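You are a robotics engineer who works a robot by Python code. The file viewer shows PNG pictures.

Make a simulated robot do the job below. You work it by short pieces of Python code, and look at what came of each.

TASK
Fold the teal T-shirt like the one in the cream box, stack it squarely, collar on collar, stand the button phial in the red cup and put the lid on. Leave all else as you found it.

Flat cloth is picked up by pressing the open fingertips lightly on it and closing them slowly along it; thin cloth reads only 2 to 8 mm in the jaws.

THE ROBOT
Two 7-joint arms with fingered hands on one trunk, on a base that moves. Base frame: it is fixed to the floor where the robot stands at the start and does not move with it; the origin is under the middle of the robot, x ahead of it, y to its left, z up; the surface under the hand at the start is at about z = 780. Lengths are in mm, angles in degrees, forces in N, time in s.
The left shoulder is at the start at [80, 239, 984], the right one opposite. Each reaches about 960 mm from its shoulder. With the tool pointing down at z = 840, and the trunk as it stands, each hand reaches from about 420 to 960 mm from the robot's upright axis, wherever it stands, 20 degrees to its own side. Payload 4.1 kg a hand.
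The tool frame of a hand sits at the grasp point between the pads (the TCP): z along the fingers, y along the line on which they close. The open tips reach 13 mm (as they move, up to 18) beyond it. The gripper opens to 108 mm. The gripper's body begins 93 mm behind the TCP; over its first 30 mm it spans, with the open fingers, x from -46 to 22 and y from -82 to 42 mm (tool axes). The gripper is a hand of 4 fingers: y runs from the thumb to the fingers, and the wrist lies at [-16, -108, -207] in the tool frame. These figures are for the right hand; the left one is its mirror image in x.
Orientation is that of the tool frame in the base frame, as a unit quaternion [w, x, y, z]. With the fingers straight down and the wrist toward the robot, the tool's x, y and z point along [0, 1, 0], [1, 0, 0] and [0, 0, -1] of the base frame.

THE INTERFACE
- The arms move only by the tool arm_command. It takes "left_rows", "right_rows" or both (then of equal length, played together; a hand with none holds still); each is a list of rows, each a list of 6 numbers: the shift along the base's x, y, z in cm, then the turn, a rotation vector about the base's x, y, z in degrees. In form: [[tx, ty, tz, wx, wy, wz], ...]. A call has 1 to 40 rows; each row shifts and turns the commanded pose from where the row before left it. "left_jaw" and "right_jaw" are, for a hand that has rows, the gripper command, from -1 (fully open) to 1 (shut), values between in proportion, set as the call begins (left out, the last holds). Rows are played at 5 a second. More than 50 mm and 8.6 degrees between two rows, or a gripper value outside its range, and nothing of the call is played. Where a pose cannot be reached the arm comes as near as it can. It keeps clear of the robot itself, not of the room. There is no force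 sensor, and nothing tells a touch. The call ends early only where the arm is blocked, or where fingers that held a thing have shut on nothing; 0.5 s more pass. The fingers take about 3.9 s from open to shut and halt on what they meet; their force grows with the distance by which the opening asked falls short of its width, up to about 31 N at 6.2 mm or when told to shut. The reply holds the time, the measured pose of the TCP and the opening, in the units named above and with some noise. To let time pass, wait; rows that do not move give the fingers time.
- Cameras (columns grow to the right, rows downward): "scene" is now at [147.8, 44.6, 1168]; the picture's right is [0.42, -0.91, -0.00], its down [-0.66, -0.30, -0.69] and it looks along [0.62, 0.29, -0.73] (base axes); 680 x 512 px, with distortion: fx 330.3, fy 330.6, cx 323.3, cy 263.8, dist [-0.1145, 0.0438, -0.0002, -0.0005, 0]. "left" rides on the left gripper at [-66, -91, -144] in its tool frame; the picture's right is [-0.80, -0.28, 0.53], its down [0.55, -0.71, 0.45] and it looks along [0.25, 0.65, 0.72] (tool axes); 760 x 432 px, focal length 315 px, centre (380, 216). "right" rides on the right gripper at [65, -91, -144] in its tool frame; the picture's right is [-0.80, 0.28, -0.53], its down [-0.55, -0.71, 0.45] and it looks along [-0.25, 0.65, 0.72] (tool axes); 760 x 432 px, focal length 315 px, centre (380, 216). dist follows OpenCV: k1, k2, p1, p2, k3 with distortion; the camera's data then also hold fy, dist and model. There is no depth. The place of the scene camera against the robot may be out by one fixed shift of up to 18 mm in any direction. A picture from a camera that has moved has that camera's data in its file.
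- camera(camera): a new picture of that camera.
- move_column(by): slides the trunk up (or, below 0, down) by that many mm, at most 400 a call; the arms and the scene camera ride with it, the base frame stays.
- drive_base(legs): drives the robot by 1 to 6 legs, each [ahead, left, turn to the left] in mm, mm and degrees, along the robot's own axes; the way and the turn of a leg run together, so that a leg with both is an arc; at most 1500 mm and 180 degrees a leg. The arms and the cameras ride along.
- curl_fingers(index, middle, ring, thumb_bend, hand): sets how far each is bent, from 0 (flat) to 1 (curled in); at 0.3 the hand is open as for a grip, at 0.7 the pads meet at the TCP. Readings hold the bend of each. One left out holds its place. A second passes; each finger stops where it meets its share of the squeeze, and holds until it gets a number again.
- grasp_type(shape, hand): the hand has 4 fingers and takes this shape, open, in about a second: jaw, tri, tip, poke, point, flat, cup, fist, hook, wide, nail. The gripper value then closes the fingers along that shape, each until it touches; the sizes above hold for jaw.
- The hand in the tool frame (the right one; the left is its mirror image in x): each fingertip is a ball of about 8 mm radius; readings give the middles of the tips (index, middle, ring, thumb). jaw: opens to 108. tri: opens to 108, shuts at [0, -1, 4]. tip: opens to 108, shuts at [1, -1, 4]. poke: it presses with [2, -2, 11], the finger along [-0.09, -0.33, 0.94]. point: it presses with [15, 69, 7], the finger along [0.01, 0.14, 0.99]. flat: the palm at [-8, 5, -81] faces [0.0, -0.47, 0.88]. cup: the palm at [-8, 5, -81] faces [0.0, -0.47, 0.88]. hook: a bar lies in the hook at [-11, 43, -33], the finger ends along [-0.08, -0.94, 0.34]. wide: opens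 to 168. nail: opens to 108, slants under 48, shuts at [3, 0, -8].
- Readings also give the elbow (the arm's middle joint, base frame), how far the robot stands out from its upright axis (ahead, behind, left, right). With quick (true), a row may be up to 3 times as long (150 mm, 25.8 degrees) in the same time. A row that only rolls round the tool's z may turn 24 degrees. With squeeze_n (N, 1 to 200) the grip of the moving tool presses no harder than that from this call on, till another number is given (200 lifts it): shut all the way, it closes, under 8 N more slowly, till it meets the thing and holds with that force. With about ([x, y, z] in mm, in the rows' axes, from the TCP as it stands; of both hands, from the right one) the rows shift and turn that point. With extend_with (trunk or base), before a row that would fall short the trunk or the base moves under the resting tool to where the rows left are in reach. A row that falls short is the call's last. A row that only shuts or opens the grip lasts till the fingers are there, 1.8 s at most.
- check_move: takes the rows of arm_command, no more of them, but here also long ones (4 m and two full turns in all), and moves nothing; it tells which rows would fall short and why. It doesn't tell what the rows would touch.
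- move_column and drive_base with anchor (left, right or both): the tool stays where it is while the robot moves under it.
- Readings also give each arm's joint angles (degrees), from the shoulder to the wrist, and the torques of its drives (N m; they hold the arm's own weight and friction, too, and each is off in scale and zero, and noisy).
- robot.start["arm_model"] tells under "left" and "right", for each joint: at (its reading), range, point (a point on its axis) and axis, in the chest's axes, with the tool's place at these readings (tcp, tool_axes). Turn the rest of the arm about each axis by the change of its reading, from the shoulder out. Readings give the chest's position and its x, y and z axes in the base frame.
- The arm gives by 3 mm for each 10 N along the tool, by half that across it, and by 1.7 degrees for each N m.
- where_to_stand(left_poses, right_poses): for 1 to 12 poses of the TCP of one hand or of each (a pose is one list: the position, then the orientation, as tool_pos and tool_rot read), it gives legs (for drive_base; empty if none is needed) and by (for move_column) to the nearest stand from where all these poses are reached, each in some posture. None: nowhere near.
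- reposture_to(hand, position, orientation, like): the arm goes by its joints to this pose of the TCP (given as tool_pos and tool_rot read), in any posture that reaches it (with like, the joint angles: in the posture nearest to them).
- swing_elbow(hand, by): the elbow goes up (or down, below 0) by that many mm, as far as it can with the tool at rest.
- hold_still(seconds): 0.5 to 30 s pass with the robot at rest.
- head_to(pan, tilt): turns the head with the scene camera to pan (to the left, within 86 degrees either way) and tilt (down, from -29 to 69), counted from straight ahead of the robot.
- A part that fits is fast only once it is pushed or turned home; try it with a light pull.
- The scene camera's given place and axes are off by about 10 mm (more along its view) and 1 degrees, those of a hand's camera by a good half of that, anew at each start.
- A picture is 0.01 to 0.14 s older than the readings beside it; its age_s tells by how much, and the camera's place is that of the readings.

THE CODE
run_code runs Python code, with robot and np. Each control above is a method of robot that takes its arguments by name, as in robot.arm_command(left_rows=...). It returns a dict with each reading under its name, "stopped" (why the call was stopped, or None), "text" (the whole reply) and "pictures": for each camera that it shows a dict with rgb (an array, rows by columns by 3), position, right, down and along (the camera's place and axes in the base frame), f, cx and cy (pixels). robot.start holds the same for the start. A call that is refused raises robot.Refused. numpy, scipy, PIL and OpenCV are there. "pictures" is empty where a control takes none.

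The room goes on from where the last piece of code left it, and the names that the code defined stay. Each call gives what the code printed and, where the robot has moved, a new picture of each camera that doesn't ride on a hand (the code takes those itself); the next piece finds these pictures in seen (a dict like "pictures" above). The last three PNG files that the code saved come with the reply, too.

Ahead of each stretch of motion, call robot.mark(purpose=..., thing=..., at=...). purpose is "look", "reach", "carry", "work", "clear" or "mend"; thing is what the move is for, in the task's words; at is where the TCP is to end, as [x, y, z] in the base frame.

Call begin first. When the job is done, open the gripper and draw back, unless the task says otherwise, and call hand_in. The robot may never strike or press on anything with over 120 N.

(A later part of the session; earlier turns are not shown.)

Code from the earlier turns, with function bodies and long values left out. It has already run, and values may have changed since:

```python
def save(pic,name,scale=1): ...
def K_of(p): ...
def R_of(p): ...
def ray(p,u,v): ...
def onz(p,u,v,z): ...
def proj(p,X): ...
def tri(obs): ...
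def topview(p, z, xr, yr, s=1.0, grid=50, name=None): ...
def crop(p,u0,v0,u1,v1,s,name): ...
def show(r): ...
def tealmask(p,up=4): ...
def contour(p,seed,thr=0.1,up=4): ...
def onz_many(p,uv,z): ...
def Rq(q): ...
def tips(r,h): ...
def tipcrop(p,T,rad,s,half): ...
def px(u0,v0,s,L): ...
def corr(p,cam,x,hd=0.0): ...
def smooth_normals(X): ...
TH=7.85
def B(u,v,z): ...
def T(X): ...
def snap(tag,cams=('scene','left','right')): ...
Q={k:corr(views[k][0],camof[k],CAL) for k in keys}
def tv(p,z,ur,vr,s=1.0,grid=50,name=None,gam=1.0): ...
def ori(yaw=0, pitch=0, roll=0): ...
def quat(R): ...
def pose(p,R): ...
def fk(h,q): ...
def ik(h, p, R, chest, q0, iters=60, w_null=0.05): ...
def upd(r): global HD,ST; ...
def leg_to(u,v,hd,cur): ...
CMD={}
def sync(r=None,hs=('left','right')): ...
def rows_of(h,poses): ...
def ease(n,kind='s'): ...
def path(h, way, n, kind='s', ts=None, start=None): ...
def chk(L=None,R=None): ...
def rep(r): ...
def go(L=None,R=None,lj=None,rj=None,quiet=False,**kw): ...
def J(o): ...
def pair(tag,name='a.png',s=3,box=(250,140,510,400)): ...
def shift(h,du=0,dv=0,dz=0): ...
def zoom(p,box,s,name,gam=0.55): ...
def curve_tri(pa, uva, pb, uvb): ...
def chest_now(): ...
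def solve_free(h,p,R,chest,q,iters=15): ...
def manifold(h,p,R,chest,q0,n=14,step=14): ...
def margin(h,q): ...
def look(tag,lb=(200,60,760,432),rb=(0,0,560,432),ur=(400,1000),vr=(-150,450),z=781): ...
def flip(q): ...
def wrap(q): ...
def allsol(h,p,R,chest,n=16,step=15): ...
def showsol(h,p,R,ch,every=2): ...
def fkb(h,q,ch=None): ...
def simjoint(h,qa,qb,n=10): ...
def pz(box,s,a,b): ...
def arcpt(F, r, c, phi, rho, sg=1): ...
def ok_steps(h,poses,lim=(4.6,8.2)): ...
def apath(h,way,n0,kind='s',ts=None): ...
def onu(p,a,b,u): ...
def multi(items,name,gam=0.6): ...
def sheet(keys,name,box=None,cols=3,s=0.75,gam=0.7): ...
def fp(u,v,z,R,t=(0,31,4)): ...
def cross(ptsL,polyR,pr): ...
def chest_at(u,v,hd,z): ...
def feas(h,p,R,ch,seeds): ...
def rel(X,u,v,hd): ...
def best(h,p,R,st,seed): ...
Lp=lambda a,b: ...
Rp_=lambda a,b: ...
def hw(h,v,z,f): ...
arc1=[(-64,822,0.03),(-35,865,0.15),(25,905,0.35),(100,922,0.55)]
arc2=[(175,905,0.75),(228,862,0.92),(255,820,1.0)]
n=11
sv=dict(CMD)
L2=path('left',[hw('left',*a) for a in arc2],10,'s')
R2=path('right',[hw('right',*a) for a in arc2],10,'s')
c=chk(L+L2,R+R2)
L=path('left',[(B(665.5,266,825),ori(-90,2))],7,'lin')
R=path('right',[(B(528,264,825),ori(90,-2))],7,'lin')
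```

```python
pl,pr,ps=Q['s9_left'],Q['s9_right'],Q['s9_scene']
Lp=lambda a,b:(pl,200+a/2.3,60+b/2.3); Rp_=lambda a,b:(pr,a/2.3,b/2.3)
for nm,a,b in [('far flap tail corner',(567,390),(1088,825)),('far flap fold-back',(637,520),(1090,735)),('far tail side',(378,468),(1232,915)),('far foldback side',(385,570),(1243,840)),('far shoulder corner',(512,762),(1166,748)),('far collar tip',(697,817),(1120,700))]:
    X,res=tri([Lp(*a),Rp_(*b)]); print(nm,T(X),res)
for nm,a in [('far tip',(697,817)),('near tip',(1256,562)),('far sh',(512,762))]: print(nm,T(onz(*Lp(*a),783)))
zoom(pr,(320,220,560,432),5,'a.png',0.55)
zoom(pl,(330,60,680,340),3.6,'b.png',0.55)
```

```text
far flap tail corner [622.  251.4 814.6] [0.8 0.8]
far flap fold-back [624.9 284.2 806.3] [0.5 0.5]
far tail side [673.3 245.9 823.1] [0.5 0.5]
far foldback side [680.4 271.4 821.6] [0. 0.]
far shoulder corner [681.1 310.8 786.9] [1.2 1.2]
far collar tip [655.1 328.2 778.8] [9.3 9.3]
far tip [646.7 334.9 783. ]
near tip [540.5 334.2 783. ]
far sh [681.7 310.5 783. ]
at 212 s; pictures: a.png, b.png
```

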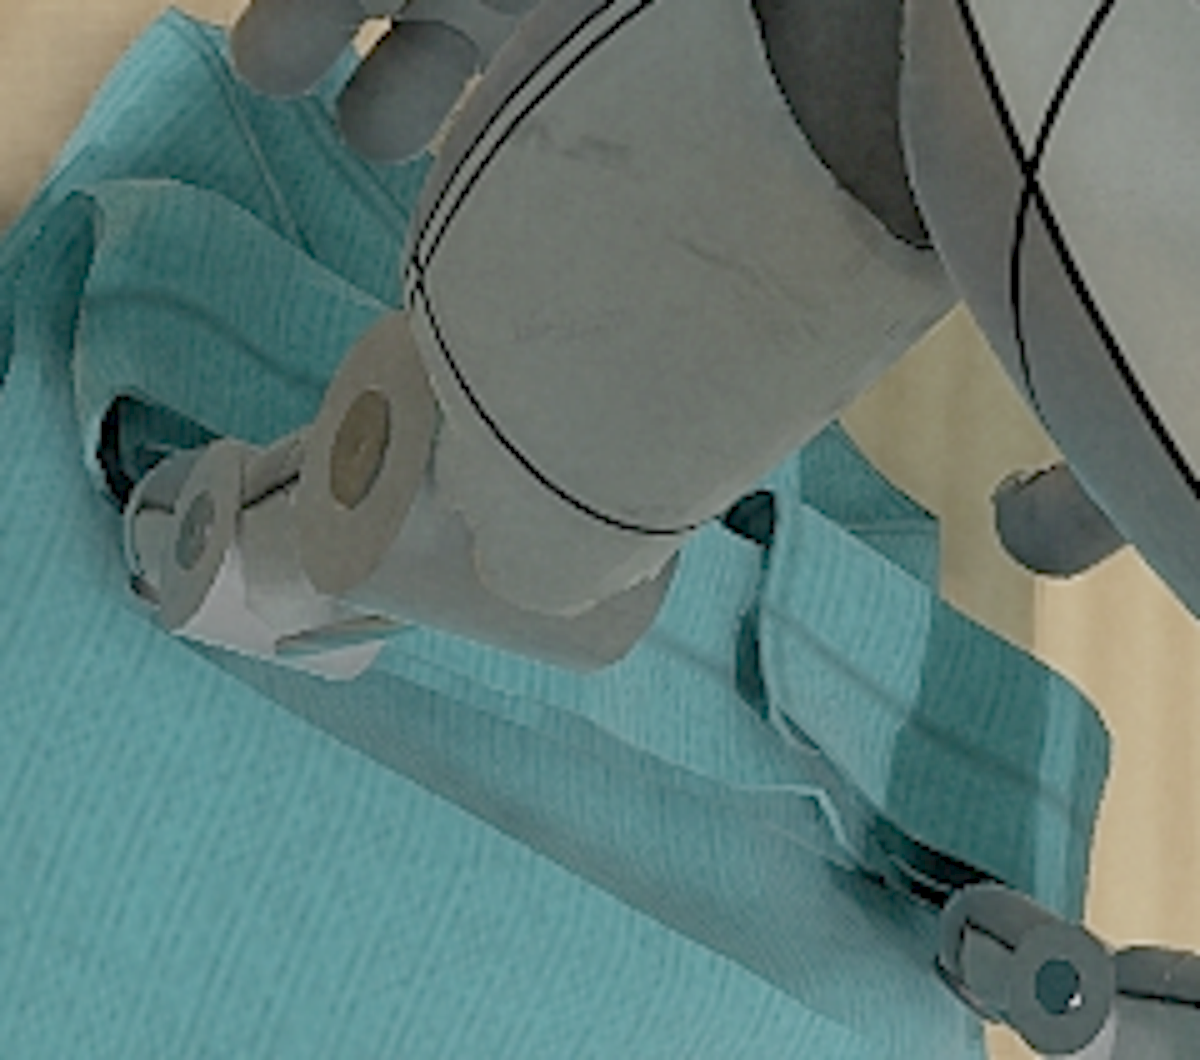

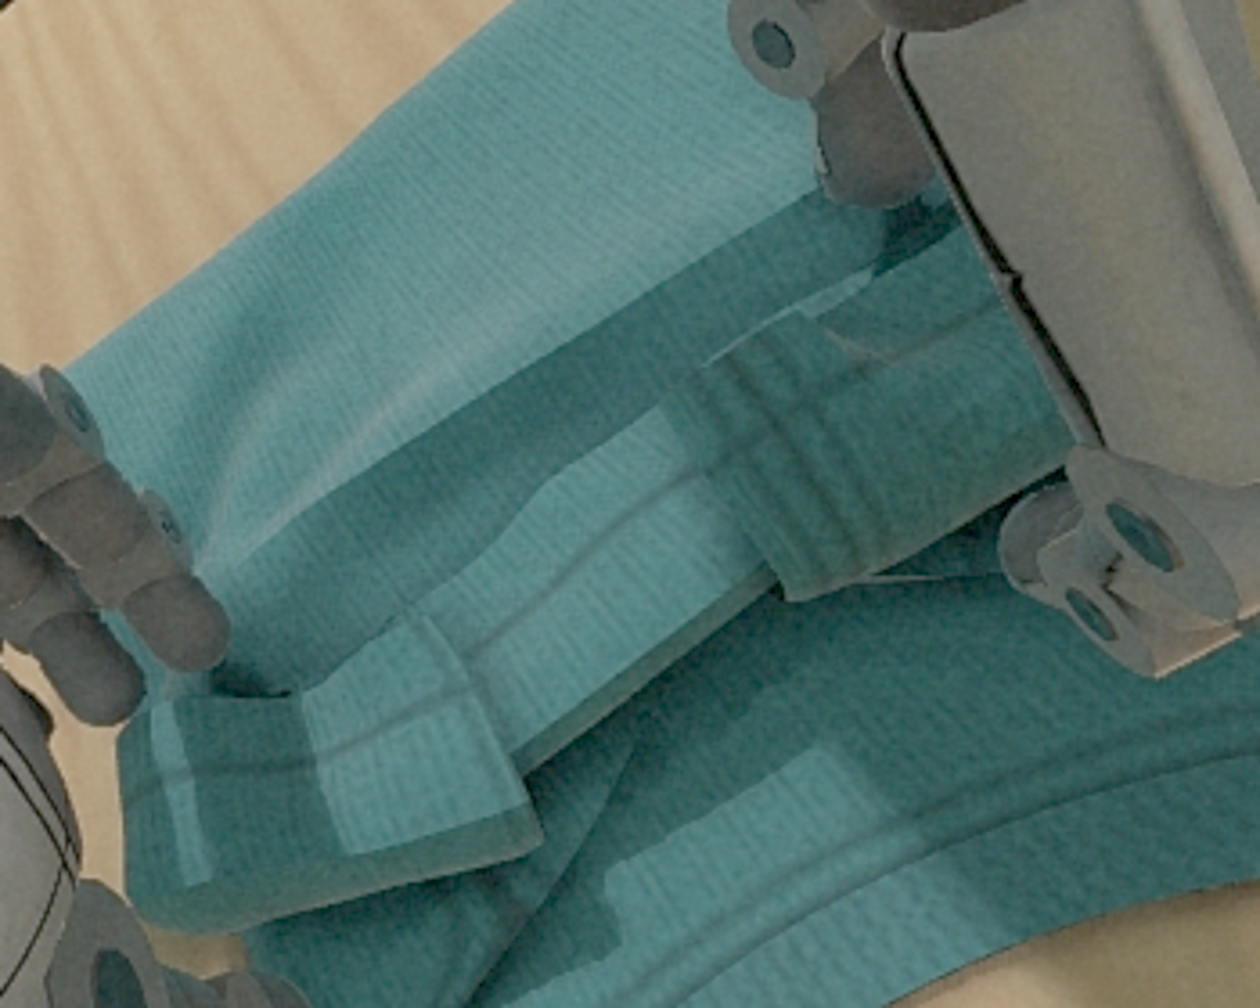

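```python
Rl=ori(-90,-3); Rr=ori(90,3)
arc=[(235,814),(252,815),(270,822),(292,821),(312,809),(322,812),(326,830)]
ts=[1,2,3.2,4.4,5.8,6.6,7.8]
L=path('left',[fp(662,v,z,Rl,(1,33,4)) for v,z in arc],12,'lin',ts)
R=path('right',[fp(531,v-3,z-1,Rr,(-2.7,-33,2.7)) for v,z in arc],12,'lin',ts)
c=chk(L,R)
if 'every row' in c['text']:
    robot.mark(purpose='work',thing='teal T-shirt (smooth the hem flat)',at=R[-1][0].round().tolist())
    r=go(L=L,R=R)
    look('t1',lb=(200,0,760,432),ur=(440,760),vr=(-20,400))
```

```text
left_rows 12 max step 1.32 3.25
right_rows 12 max step 1.33 3.25
every row is in reach
left fingertips at the last pose, as now bent (base frame): [[603.0, 412.0, 831.0], [621.0, 415.0, 831.0], [638.0, 417.0, 835.0], [605.0, 480.0, 835.0]]
right fingertips at the last pose, as now bent (base frame): [[463.0, 455.0, 831.0], [481.0, 459.0, 831.0], [497.0, 461.0, 835.0], [483.0, 392.0, 828.0]]
t 214.8 stopped None
left uvz [661.6 359.2 836.8] err [0.6 0.5 1.1] rerr [-0.1  0.  -0. ] open 50.3 elbow [ 391.  608. 1172.] q [53, 66, -67, 99, 108, -54, -59]
    tips [[-7.6, 32.8, 4.5], [9.6, 33.5, 3.8], [27.4, 33.2, -0.1], [2.7, -34.0, 2.9]] z [830.7 831.3 835.2 835.6]
right uvz [528.5 355.7 832.3] err [ 0.2 -0.1 -1.1] rerr [0.1 0.2 0.1] open 49.9 elbow [ 471. -100. 1018.] q [56, 2, -73, 91, 51, -56, 4]
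    tips [[7.8, 32.2, 3.8], [-10.1, 32.5, 4.0], [-27.5, 32.4, -0.2], [-2.7, -33.2, 2.7]] z [830.3 830.  834.1 827.8]
at 215 s; pictures: scene, a.png, b.png, c.png
```

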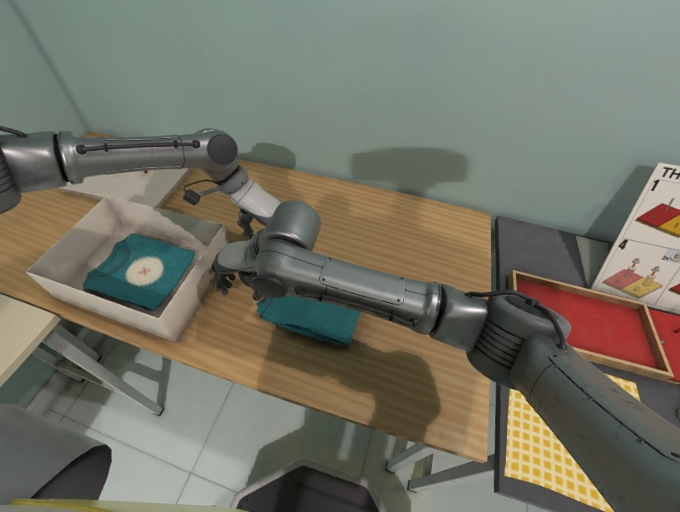

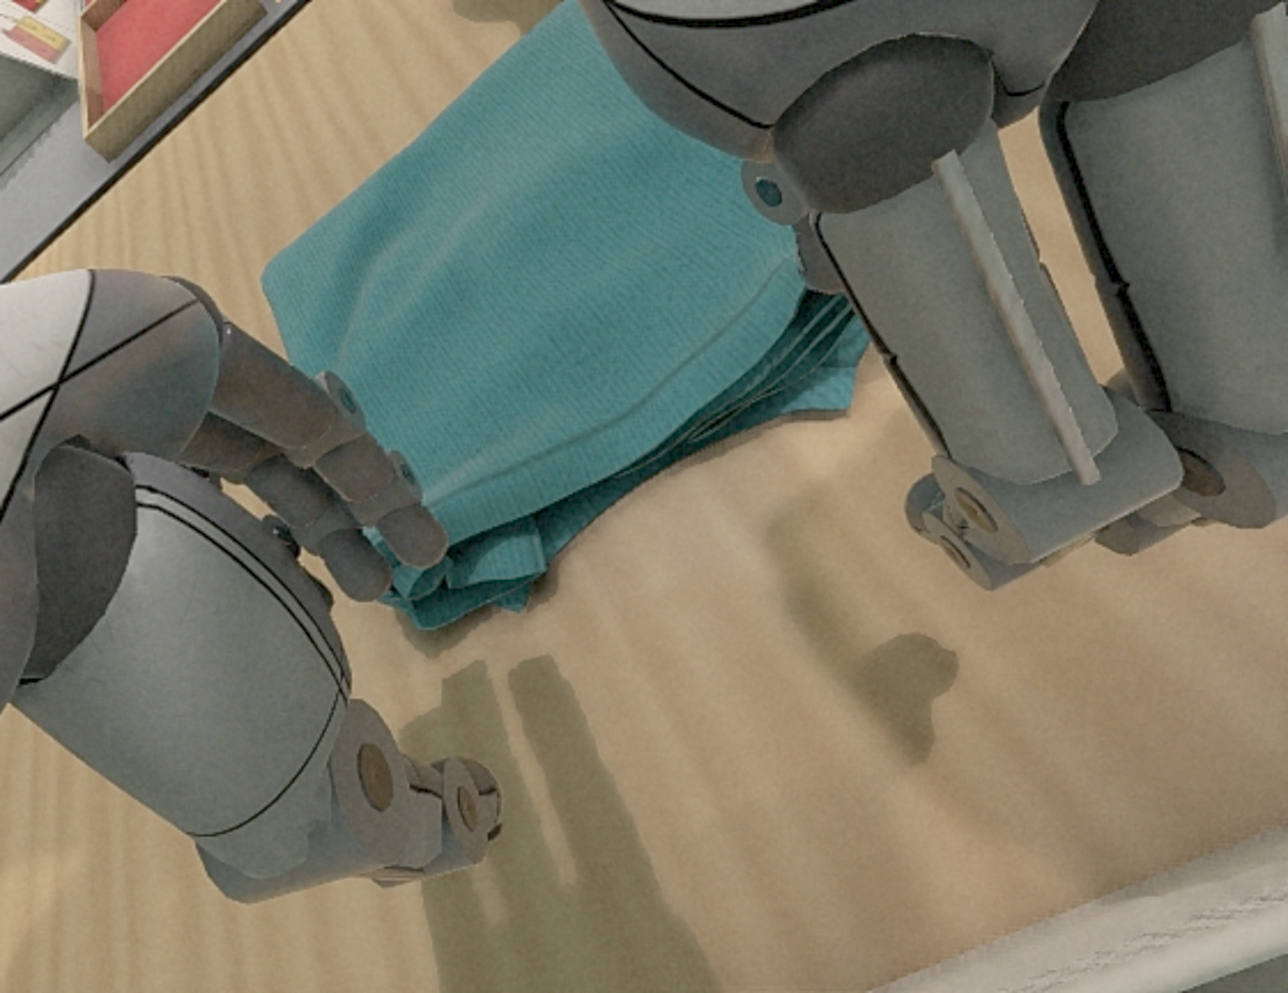

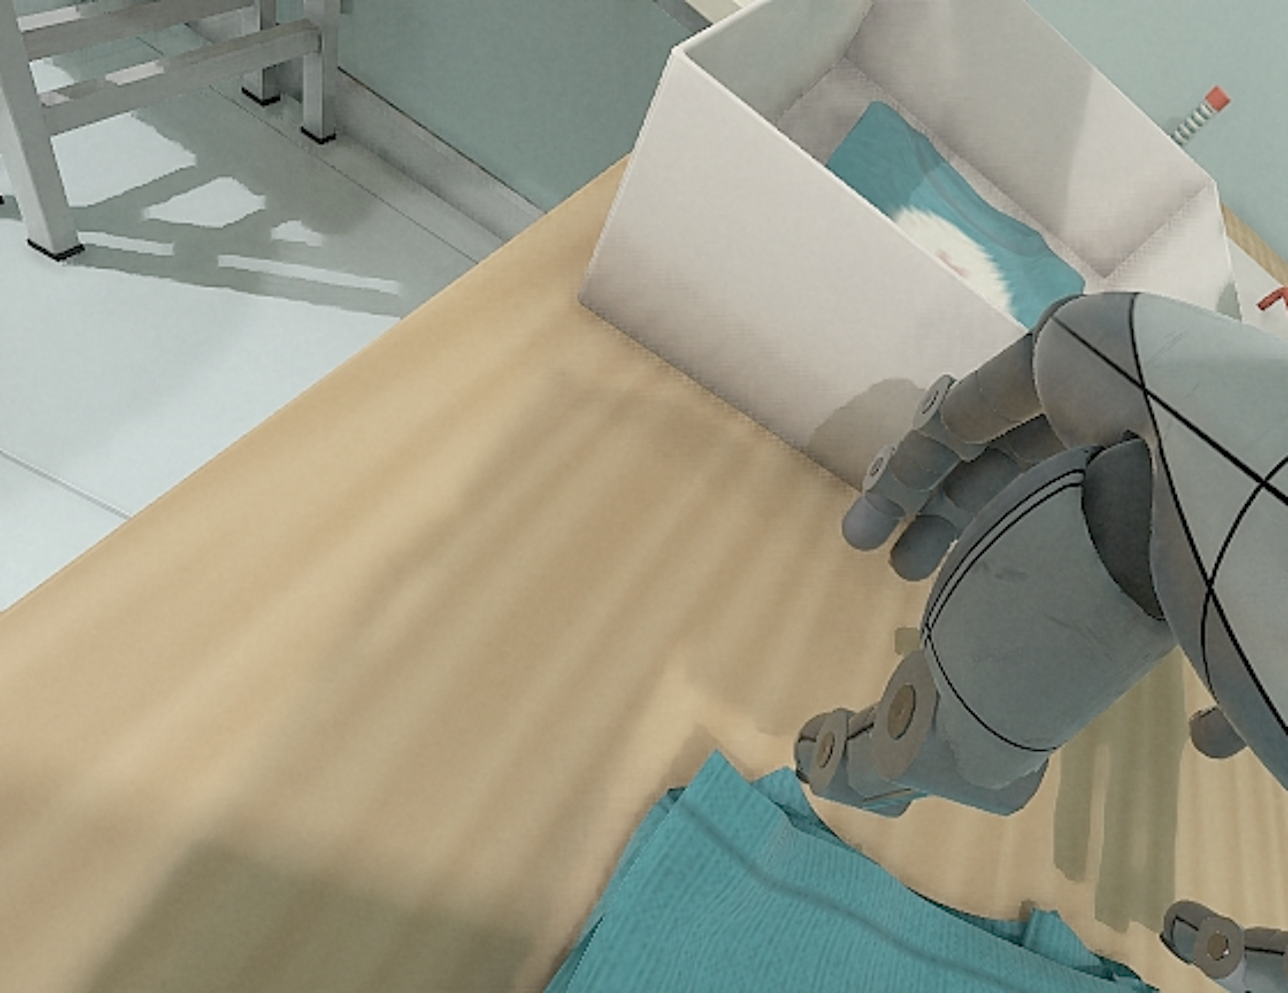

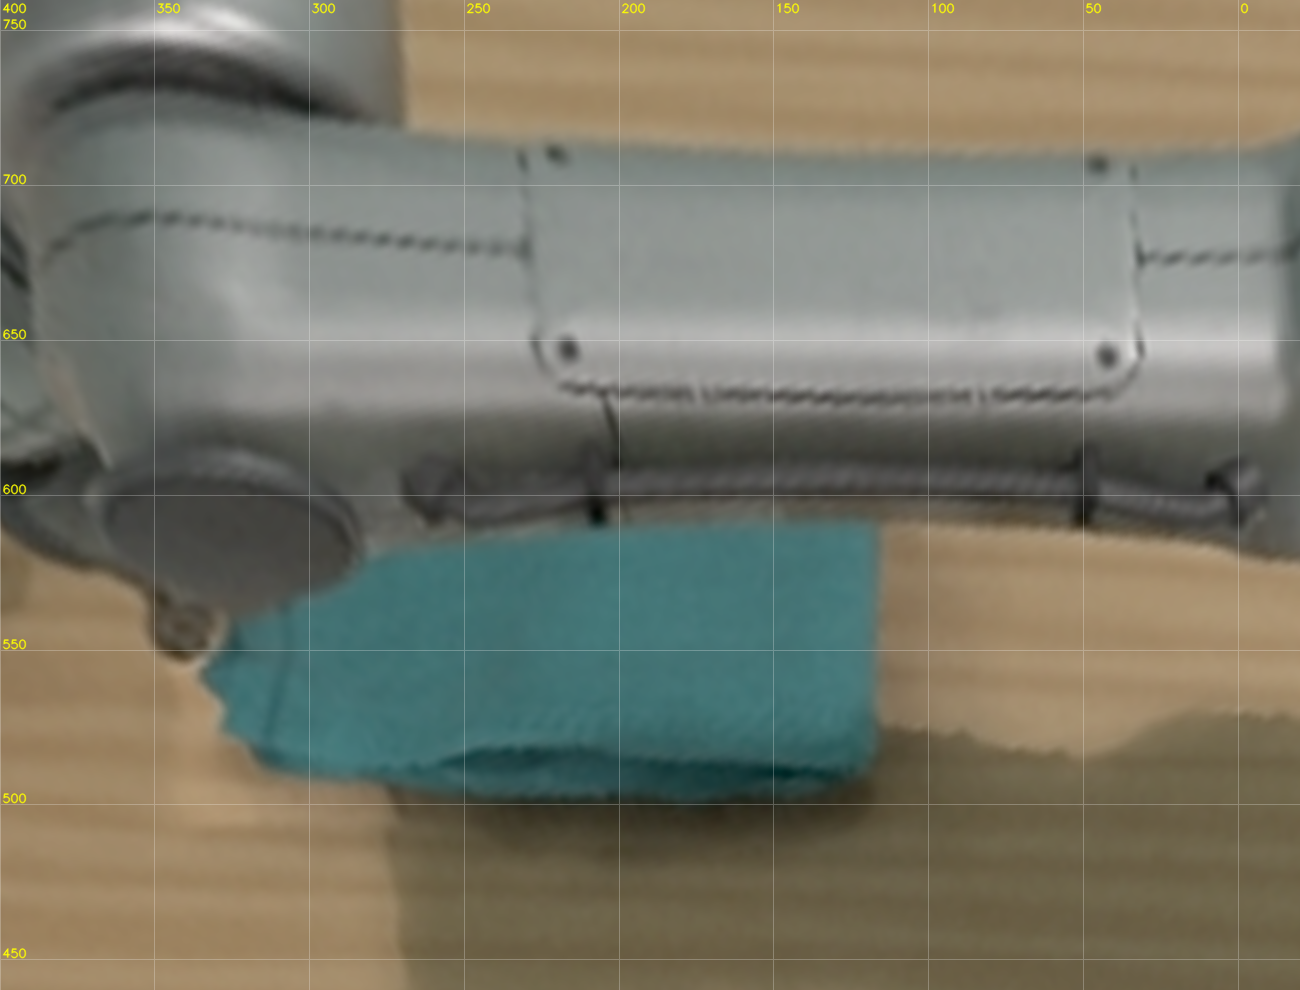

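```python
sheet(['sceneL','b_scene','b2_scene','scene'],'a.png',None,2,1.3,0.8)
SP=130;TOE=18;RL=6
def pairp(cu,cv,z,psi,pitch,sp=None):
    sp=sp or SP; a=np.radians(psi); l=np.array([-np.sin(a),np.cos(a)])*sp/2
    return (B(cu+l[0],cv+l[1],z),ori(psi-TOE,pitch,-RL)),(B(cu-l[0],cv-l[1],z),ori(psi+TOE,pitch,RL))
keys1=[(592,130,800,-90,-8),(592,145,800,-90,-25),(592,230,900,-90,-10),(592,320,1030,-85,0)]
keys2=[(528,745,1130,80,0),(528,745,1035,90,0),(528,640,920,90,0),(528,535,820,90,0)]
def score(st,keys):
    out=[]
    for k in keys:
        Lp_,Rp2=pairp(*k); m=[]
        for h,pp in (('left',Lp_),('right',Rp2)):
            hard=(h=='right')==(k[3]<0)
            b=best(h,pp[0],pp[1],st,[45,10,-75,90,10,-90,130] if hard else [50,35,-55,90,75,-55,-25])
            m.append(round(b[0]) if b else -99)
        out.append(m)
    return out
for nm,keys,vs,hs in (('pick',keys1,(350,420),(0,-15,-30)),('lay',keys2,(230,300,370,420),(0,15,30,45))):
    res=[]
    for u in (0,70,130):
        for v in vs:
            for hd in hs:
                for z in (1330,1420):
                    s=score((u,v,hd,z),keys); res.append((np.min(s),(u,v,hd,z),s))
    res.sort(key=lambda x:-x[0]); print(nm)
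    for x in res[:12]: print('  ',x)
```

```text
pick
   (np.int64(-99), (0, 350, 0, 1330), [[-99, 18], [-99, 27], [-99, 8], [48, -3]])
   (np.int64(-99), (0, 350, 0, 1420), [[-99, 28], [-99, 36], [-99, 11], [46, -1]])
   (np.int64(-99), (0, 350, -15, 1330), [[-99, 21], [-99, 32], [52, 12], [52, -99]])
   (np.int64(-99), (0, 350, -15, 1420), [[-99, 30], [-99, 39], [43, 17], [54, -99]])
   (np.int64(-99), (0, 350, -30, 1330), [[53, 27], [49, 36], [56, -99], [40, -99]])
   (np.int64(-99), (0, 350, -30, 1420), [[-99, -99], [-99, 29], [65, -99], [46, -99]])
   (np.int64(-99), (0, 420, 0, 1330), [[-99, 23], [-99, 33], [-99, 9], [43, 0]])
   (np.int64(-99), (0, 420, 0, 1420), [[-99, 31], [-99, 41], [-99, 16], [37, 3]])
   (np.int64(-99), (0, 420, -15, 1330), [[-99, 26], [-99, 37], [41, 15], [54, 5]])
   (np.int64(-99), (0, 420, -15, 1420), [[-99, 34], [-99, 43], [-99, 19], [56, 7]])
   (np.int64(-99), (0, 420, -30, 1330), [[28, 31], [-99, 40], [61, 21], [44, -99]])
   (np.int64(-99), (0, 420, -30, 1420), [[-99, 33], [-99, 36], [58, 25], [49, -99]])
lay
   (np.int64(29), (70, 230, 45, 1420), [[29, 59], [36, 52], [32, 60], [30, 63]])
   (np.int64(23), (0, 230, 45, 1330), [[38, 63], [41, 54], [32, 65], [23, 61]])
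   (np.int64(22), (70, 230, 45, 1330), [[25, 56], [28, 58], [28, 54], [22, 50]])
   (np.int64(20), (130, 230, 45, 1420), [[20, 51], [27, 53], [28, 56], [29, 55]])
   (np.int64(16), (0, 300, 30, 1330), [[19, 50], [23, 40], [20, 53], [16, 60]])
   (np.int64(16), (130, 230, 45, 1330), [[16, 49], [19, 58], [22, 46], [21, 42]])
   (np.int64(14), (130, 300, 45, 1420), [[14, 38], [21, 50], [22, 46], [25, 48]])
   (np.int64(13), (70, 300, 45, 1330), [[19, 43], [23, 52], [20, 43], [13, 41]])
   (np.int64(12), (70, 300, 30, 1420), [[12, 50], [20, 40], [22, 49], [25, 55]])
   (np.int64(9), (0, 370, 30, 1330), [[16, 58], [20, 54], [13, 59], [9, 57]])
   (np.int64(9), (130, 300, 45, 1330), [[9, 35], [13, 44], [15, 36], [14, 36]])
   (np.int64(7), (70, 300, 30, 1330), [[7, 53], [12, 45], [13, 55], [15, 53]])
at 215 s; pictures: a.png
```

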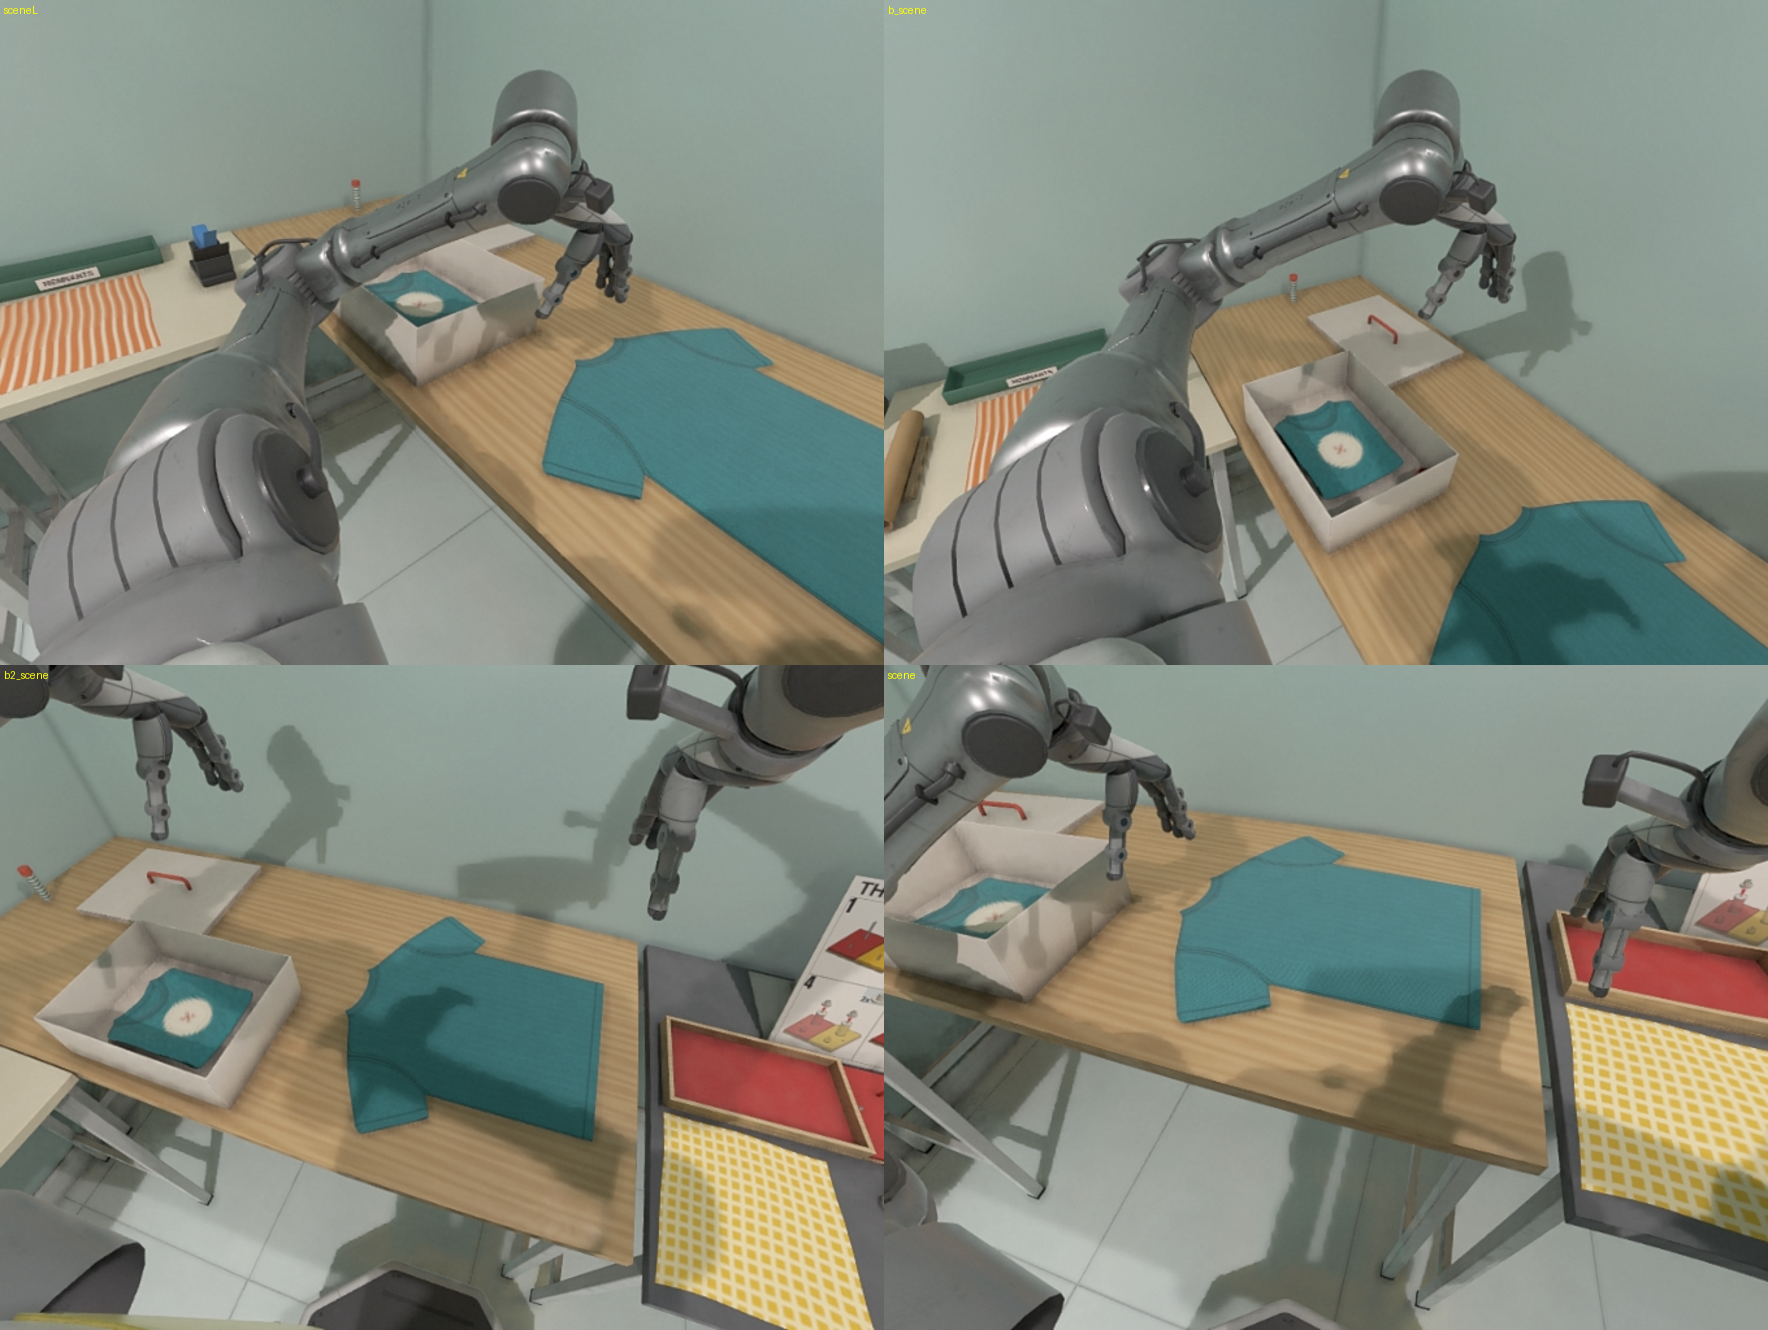

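```python
keys1=[(592,130,800,-90,-8),(592,145,800,-90,-25),(592,175,900,-90,-12),(590,200,1040,-75,0),(580,230,1130,-45,0)]
keys2=[(528,700,1130,60,0),(528,745,1050,88,0),(528,640,920,90,0),(528,535,820,90,0)]
for nm,keys,us,vs,hs in (('pick',keys1,(30,80,130),(340,380,420),(-15,-30,-45)),('lay',keys2,(0,50,100),(140,200,260),(30,45,60))):
    res=[]
    for u in us:
        for v in vs:
            for hd in hs:
                for z in (1300,1360,1420):
                    s=score((u,v,hd,z),keys); res.append((int(np.min(s)),(u,v,hd,z),s))
    res.sort(key=lambda x:-x[0]); print(nm)
    for x in res[:14]: print('  ',x)
```

```text
pick
   (17, (30, 420, -30, 1300), [[48, 28], [42, 37], [61, 23], [39, 22], [17, 18]])
   (16, (30, 380, -30, 1360), [[47, 29], [42, 39], [63, 21], [38, 21], [16, 20]])
   (14, (30, 380, -30, 1300), [[55, 26], [50, 34], [57, 20], [36, 20], [14, 18]])
   (14, (80, 380, -30, 1420), [[44, 30], [39, 40], [60, 21], [34, 15], [14, 15]])
   (11, (30, 340, -30, 1360), [[54, 27], [50, 36], [58, 19], [35, 11], [13, 21]])
   (11, (30, 340, -30, 1420), [[43, 28], [41, 32], [64, 23], [39, 11], [18, 24]])
   (11, (80, 420, -30, 1360), [[45, 28], [39, 38], [58, 19], [33, 17], [12, 11]])
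   (10, (80, 340, -30, 1420), [[51, 28], [46, 36], [55, 19], [30, 10], [12, 16]])
   (10, (80, 380, -30, 1360), [[52, 25], [47, 36], [52, 16], [30, 14], [10, 11]])
   (9, (80, 420, -30, 1300), [[52, 24], [46, 33], [52, 18], [30, 13], [9, 9]])
   (7, (80, 340, -30, 1360), [[58, 22], [53, 33], [48, 14], [26, 11], [7, 12]])
   (7, (80, 380, -30, 1300), [[58, 21], [52, 30], [46, 15], [26, 15], [7, 9]])
   (7, (130, 420, -30, 1420), [[41, 30], [35, 40], [56, 21], [30, 13], [11, 7]])
   (6, (30, 340, -30, 1300), [[60, 23], [56, 31], [52, 18], [33, 6], [12, 20]])
lay
   (33, (50, 200, 45, 1420), [[35, 48], [40, 47], [34, 55], [33, 60]])
   (33, (100, 140, 60, 1300), [[43, 36], [44, 63], [40, 50], [33, 43]])
   (32, (100, 140, 60, 1360), [[44, 37], [47, 66], [42, 56], [32, 52]])
   (31, (0, 200, 45, 1360), [[41, 52], [43, 46], [35, 58], [31, 64]])
   (29, (0, 200, 45, 1300), [[39, 50], [42, 51], [35, 62], [29, 61]])
   (29, (100, 140, 45, 1360), [[31, 51], [34, 40], [35, 51], [29, 59]])
   (28, (100, 140, 60, 1420), [[47, 40], [47, 64], [40, 63], [28, 61]])
   (27, (50, 200, 45, 1360), [[32, 45], [36, 52], [31, 60], [27, 61]])
   (27, (50, 260, 45, 1420), [[30, 37], [35, 59], [30, 62], [27, 63]])
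   (27, (100, 200, 45, 1420), [[27, 42], [33, 49], [32, 56], [31, 60]])
   (26, (100, 140, 45, 1300), [[30, 50], [31, 43], [29, 56], [26, 55]])
   (26, (100, 200, 60, 1360), [[37, 26], [40, 52], [35, 45], [27, 46]])
   (24, (50, 200, 45, 1300), [[30, 44], [32, 54], [31, 60], [24, 53]])
   (24, (100, 200, 45, 1360), [[24, 39], [28, 53], [28, 58], [25, 54]])
at 215 s; pictures: none, as the robot has not moved
```

```python
robot.mark(purpose='reach',thing='teal T-shirt (folded packet)',at=B(592,130,840).round().tolist())
r=upd(robot.move_column(by=160)); print(r['stopped'],r['chest position'])
leg=leg_to(40,400,-30,r['robot x, y, heading']); print(leg)
r=upd(robot.drive_base(legs=[leg])); sync(); rep(r)
x,y,hd=r['robot x, y, heading']; print(T([x,y,0]),hd-TH,r['stands out'])
look('t2',lb=(0,0,760,432),rb=(0,0,760,432),ur=(380,760),vr=(50,820),z=790)
```

```text
None [72.8, 82.7, 1391.3]
[-123.90515985399038, 314.71403614957575, -30.25]
t 219.8 stopped None
left uvz [690.9 349.3 996.7] err [0. 0. 0.] rerr [0. 0. 0.] open 50.3 elbow [ 588.  703. 1333.] q [53, 66, -68, 100, 108, -54, -59]
    tips [[-7.6, 32.8, 4.5], [9.6, 33.5, 3.8], [27.4, 33.2, -0.1], [2.7, -34.0, 2.9]] z [990.5 991.1 995.  995.6]
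right uvz [575.1 415.  992.5] err [0. 0. 0.] rerr [0. 0. 0.] open 49.9 elbow [ 291.   54. 1178.] q [56, 2, -73, 91, 51, -56, 4]
    tips [[7.8, 32.2, 3.8], [-10.1, 32.5, 4.0], [-27.5, 32.4, -0.2], [-2.7, -33.2, 2.7]] z [990.5 990.3 994.4 987.9]
[ 41.6 403.8   0. ] -30.950000000000003 [650.0, 290.0, 610.0, 310.0]
at 220 s; pictures: scene, a.png, b.png, c.png
```

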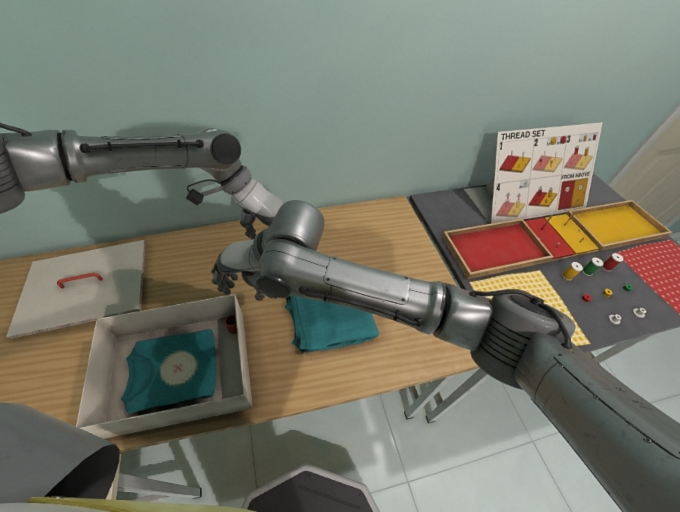

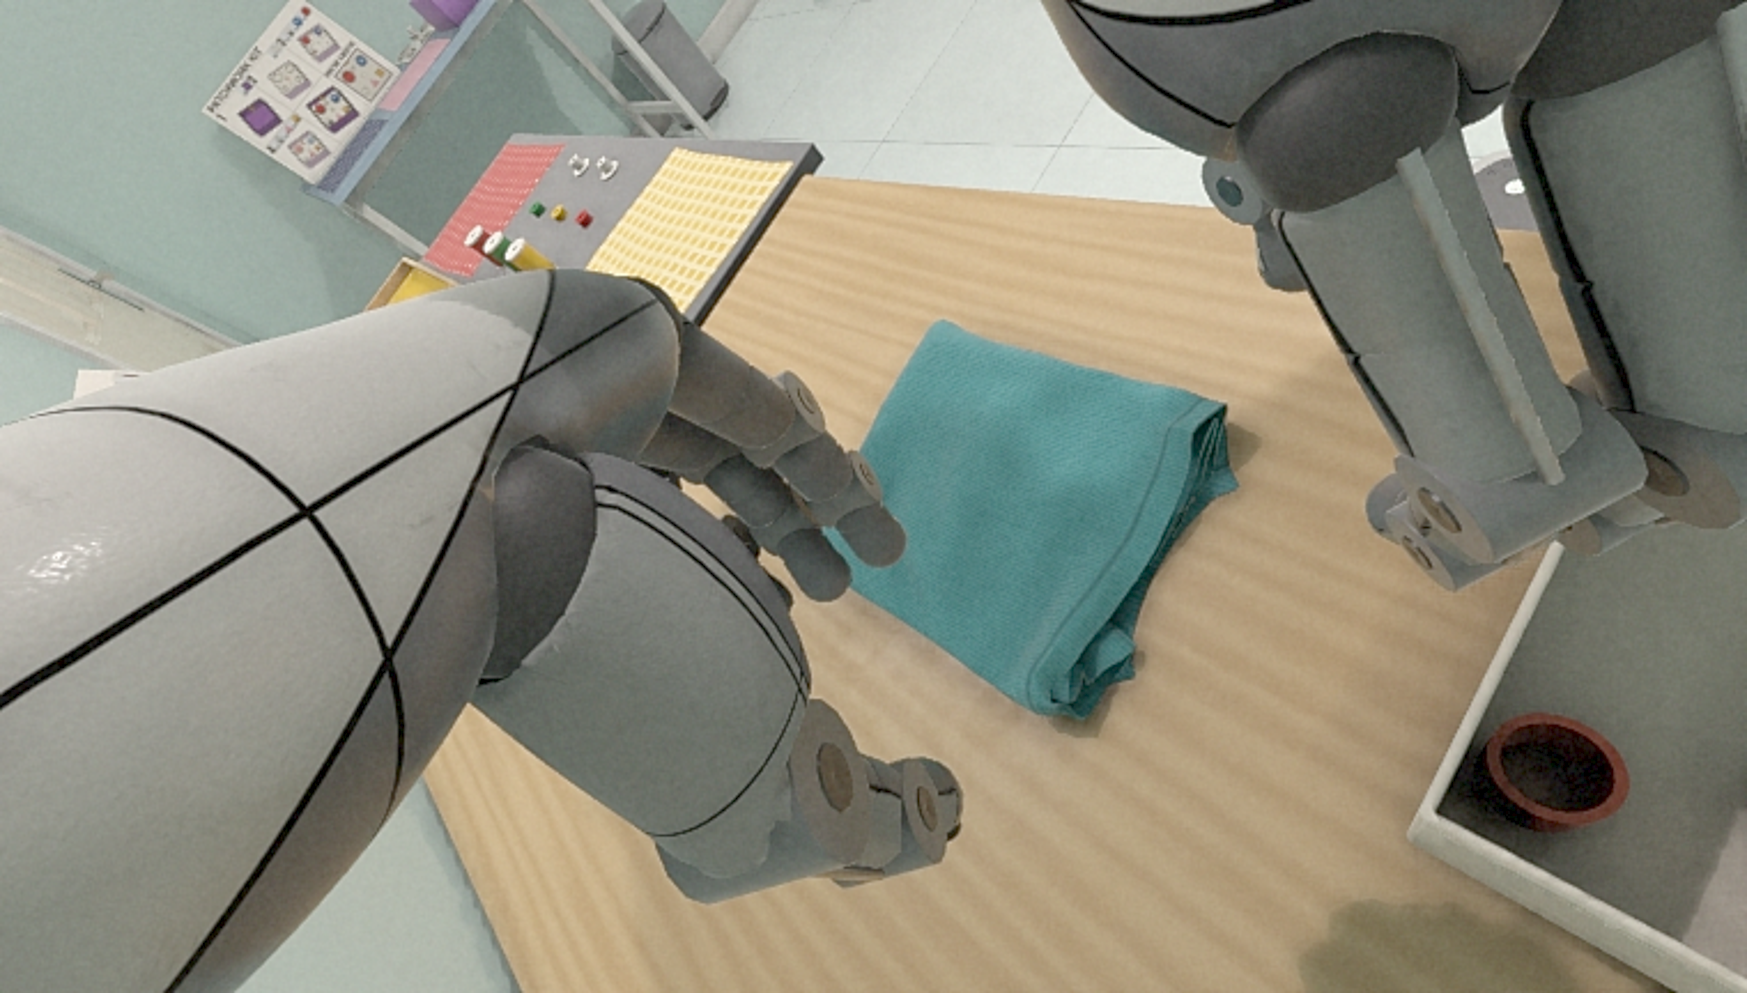

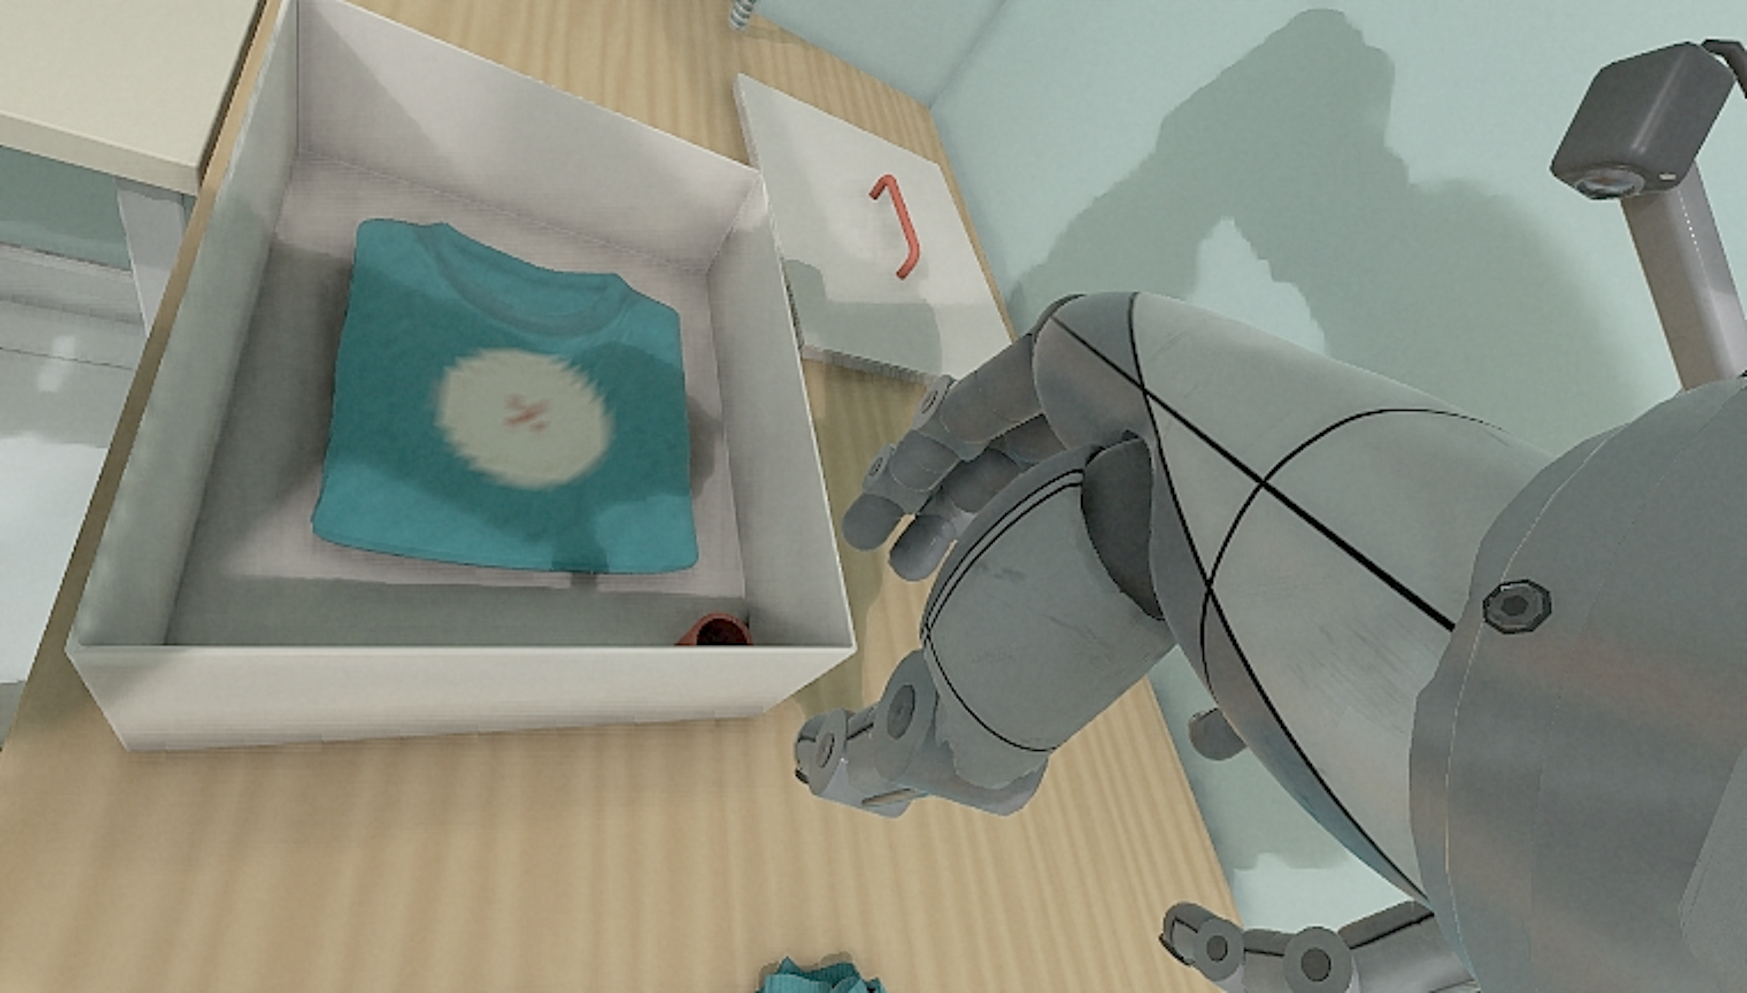

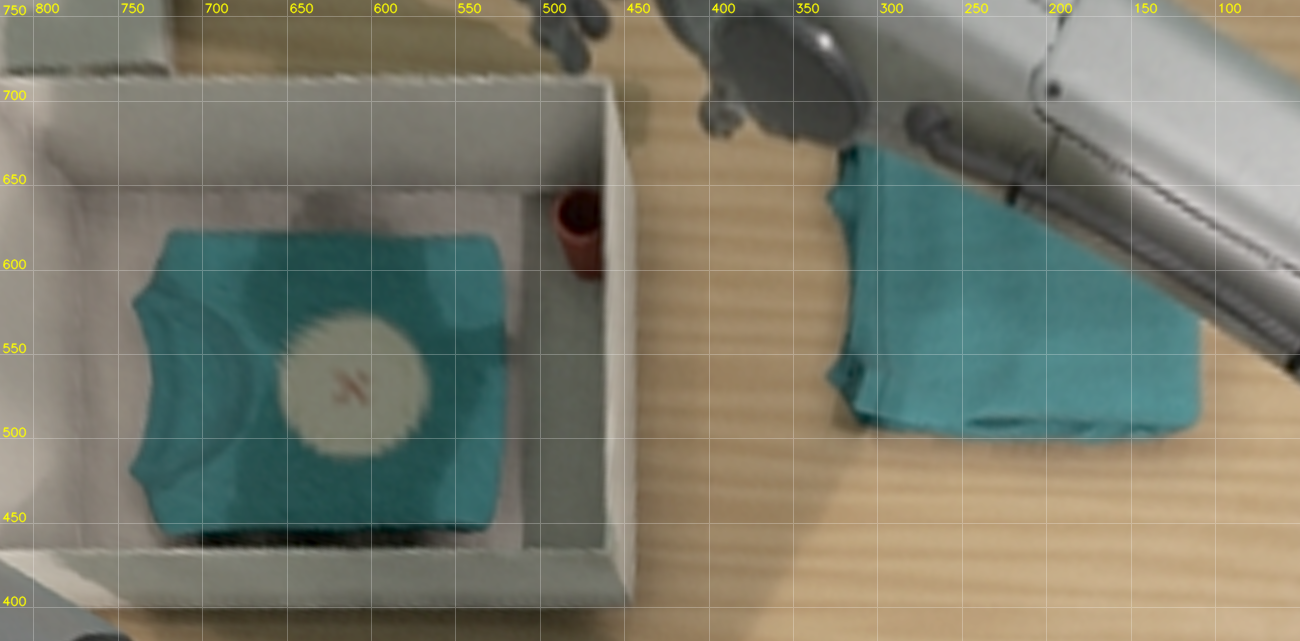

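```python
multi([('t2_left',(600,280,740,380),5),('t2_right',(270,240,390,300),5)],'a.png')
zoom(Q['t2_scene'],(0,230,280,450),5,'b.png',0.7)
zoom(Q['t2_right'],(0,0,460,340),3.2,'c.png',0.7)
```

```text
at 220 s; pictures: a.png, b.png, c.png
```

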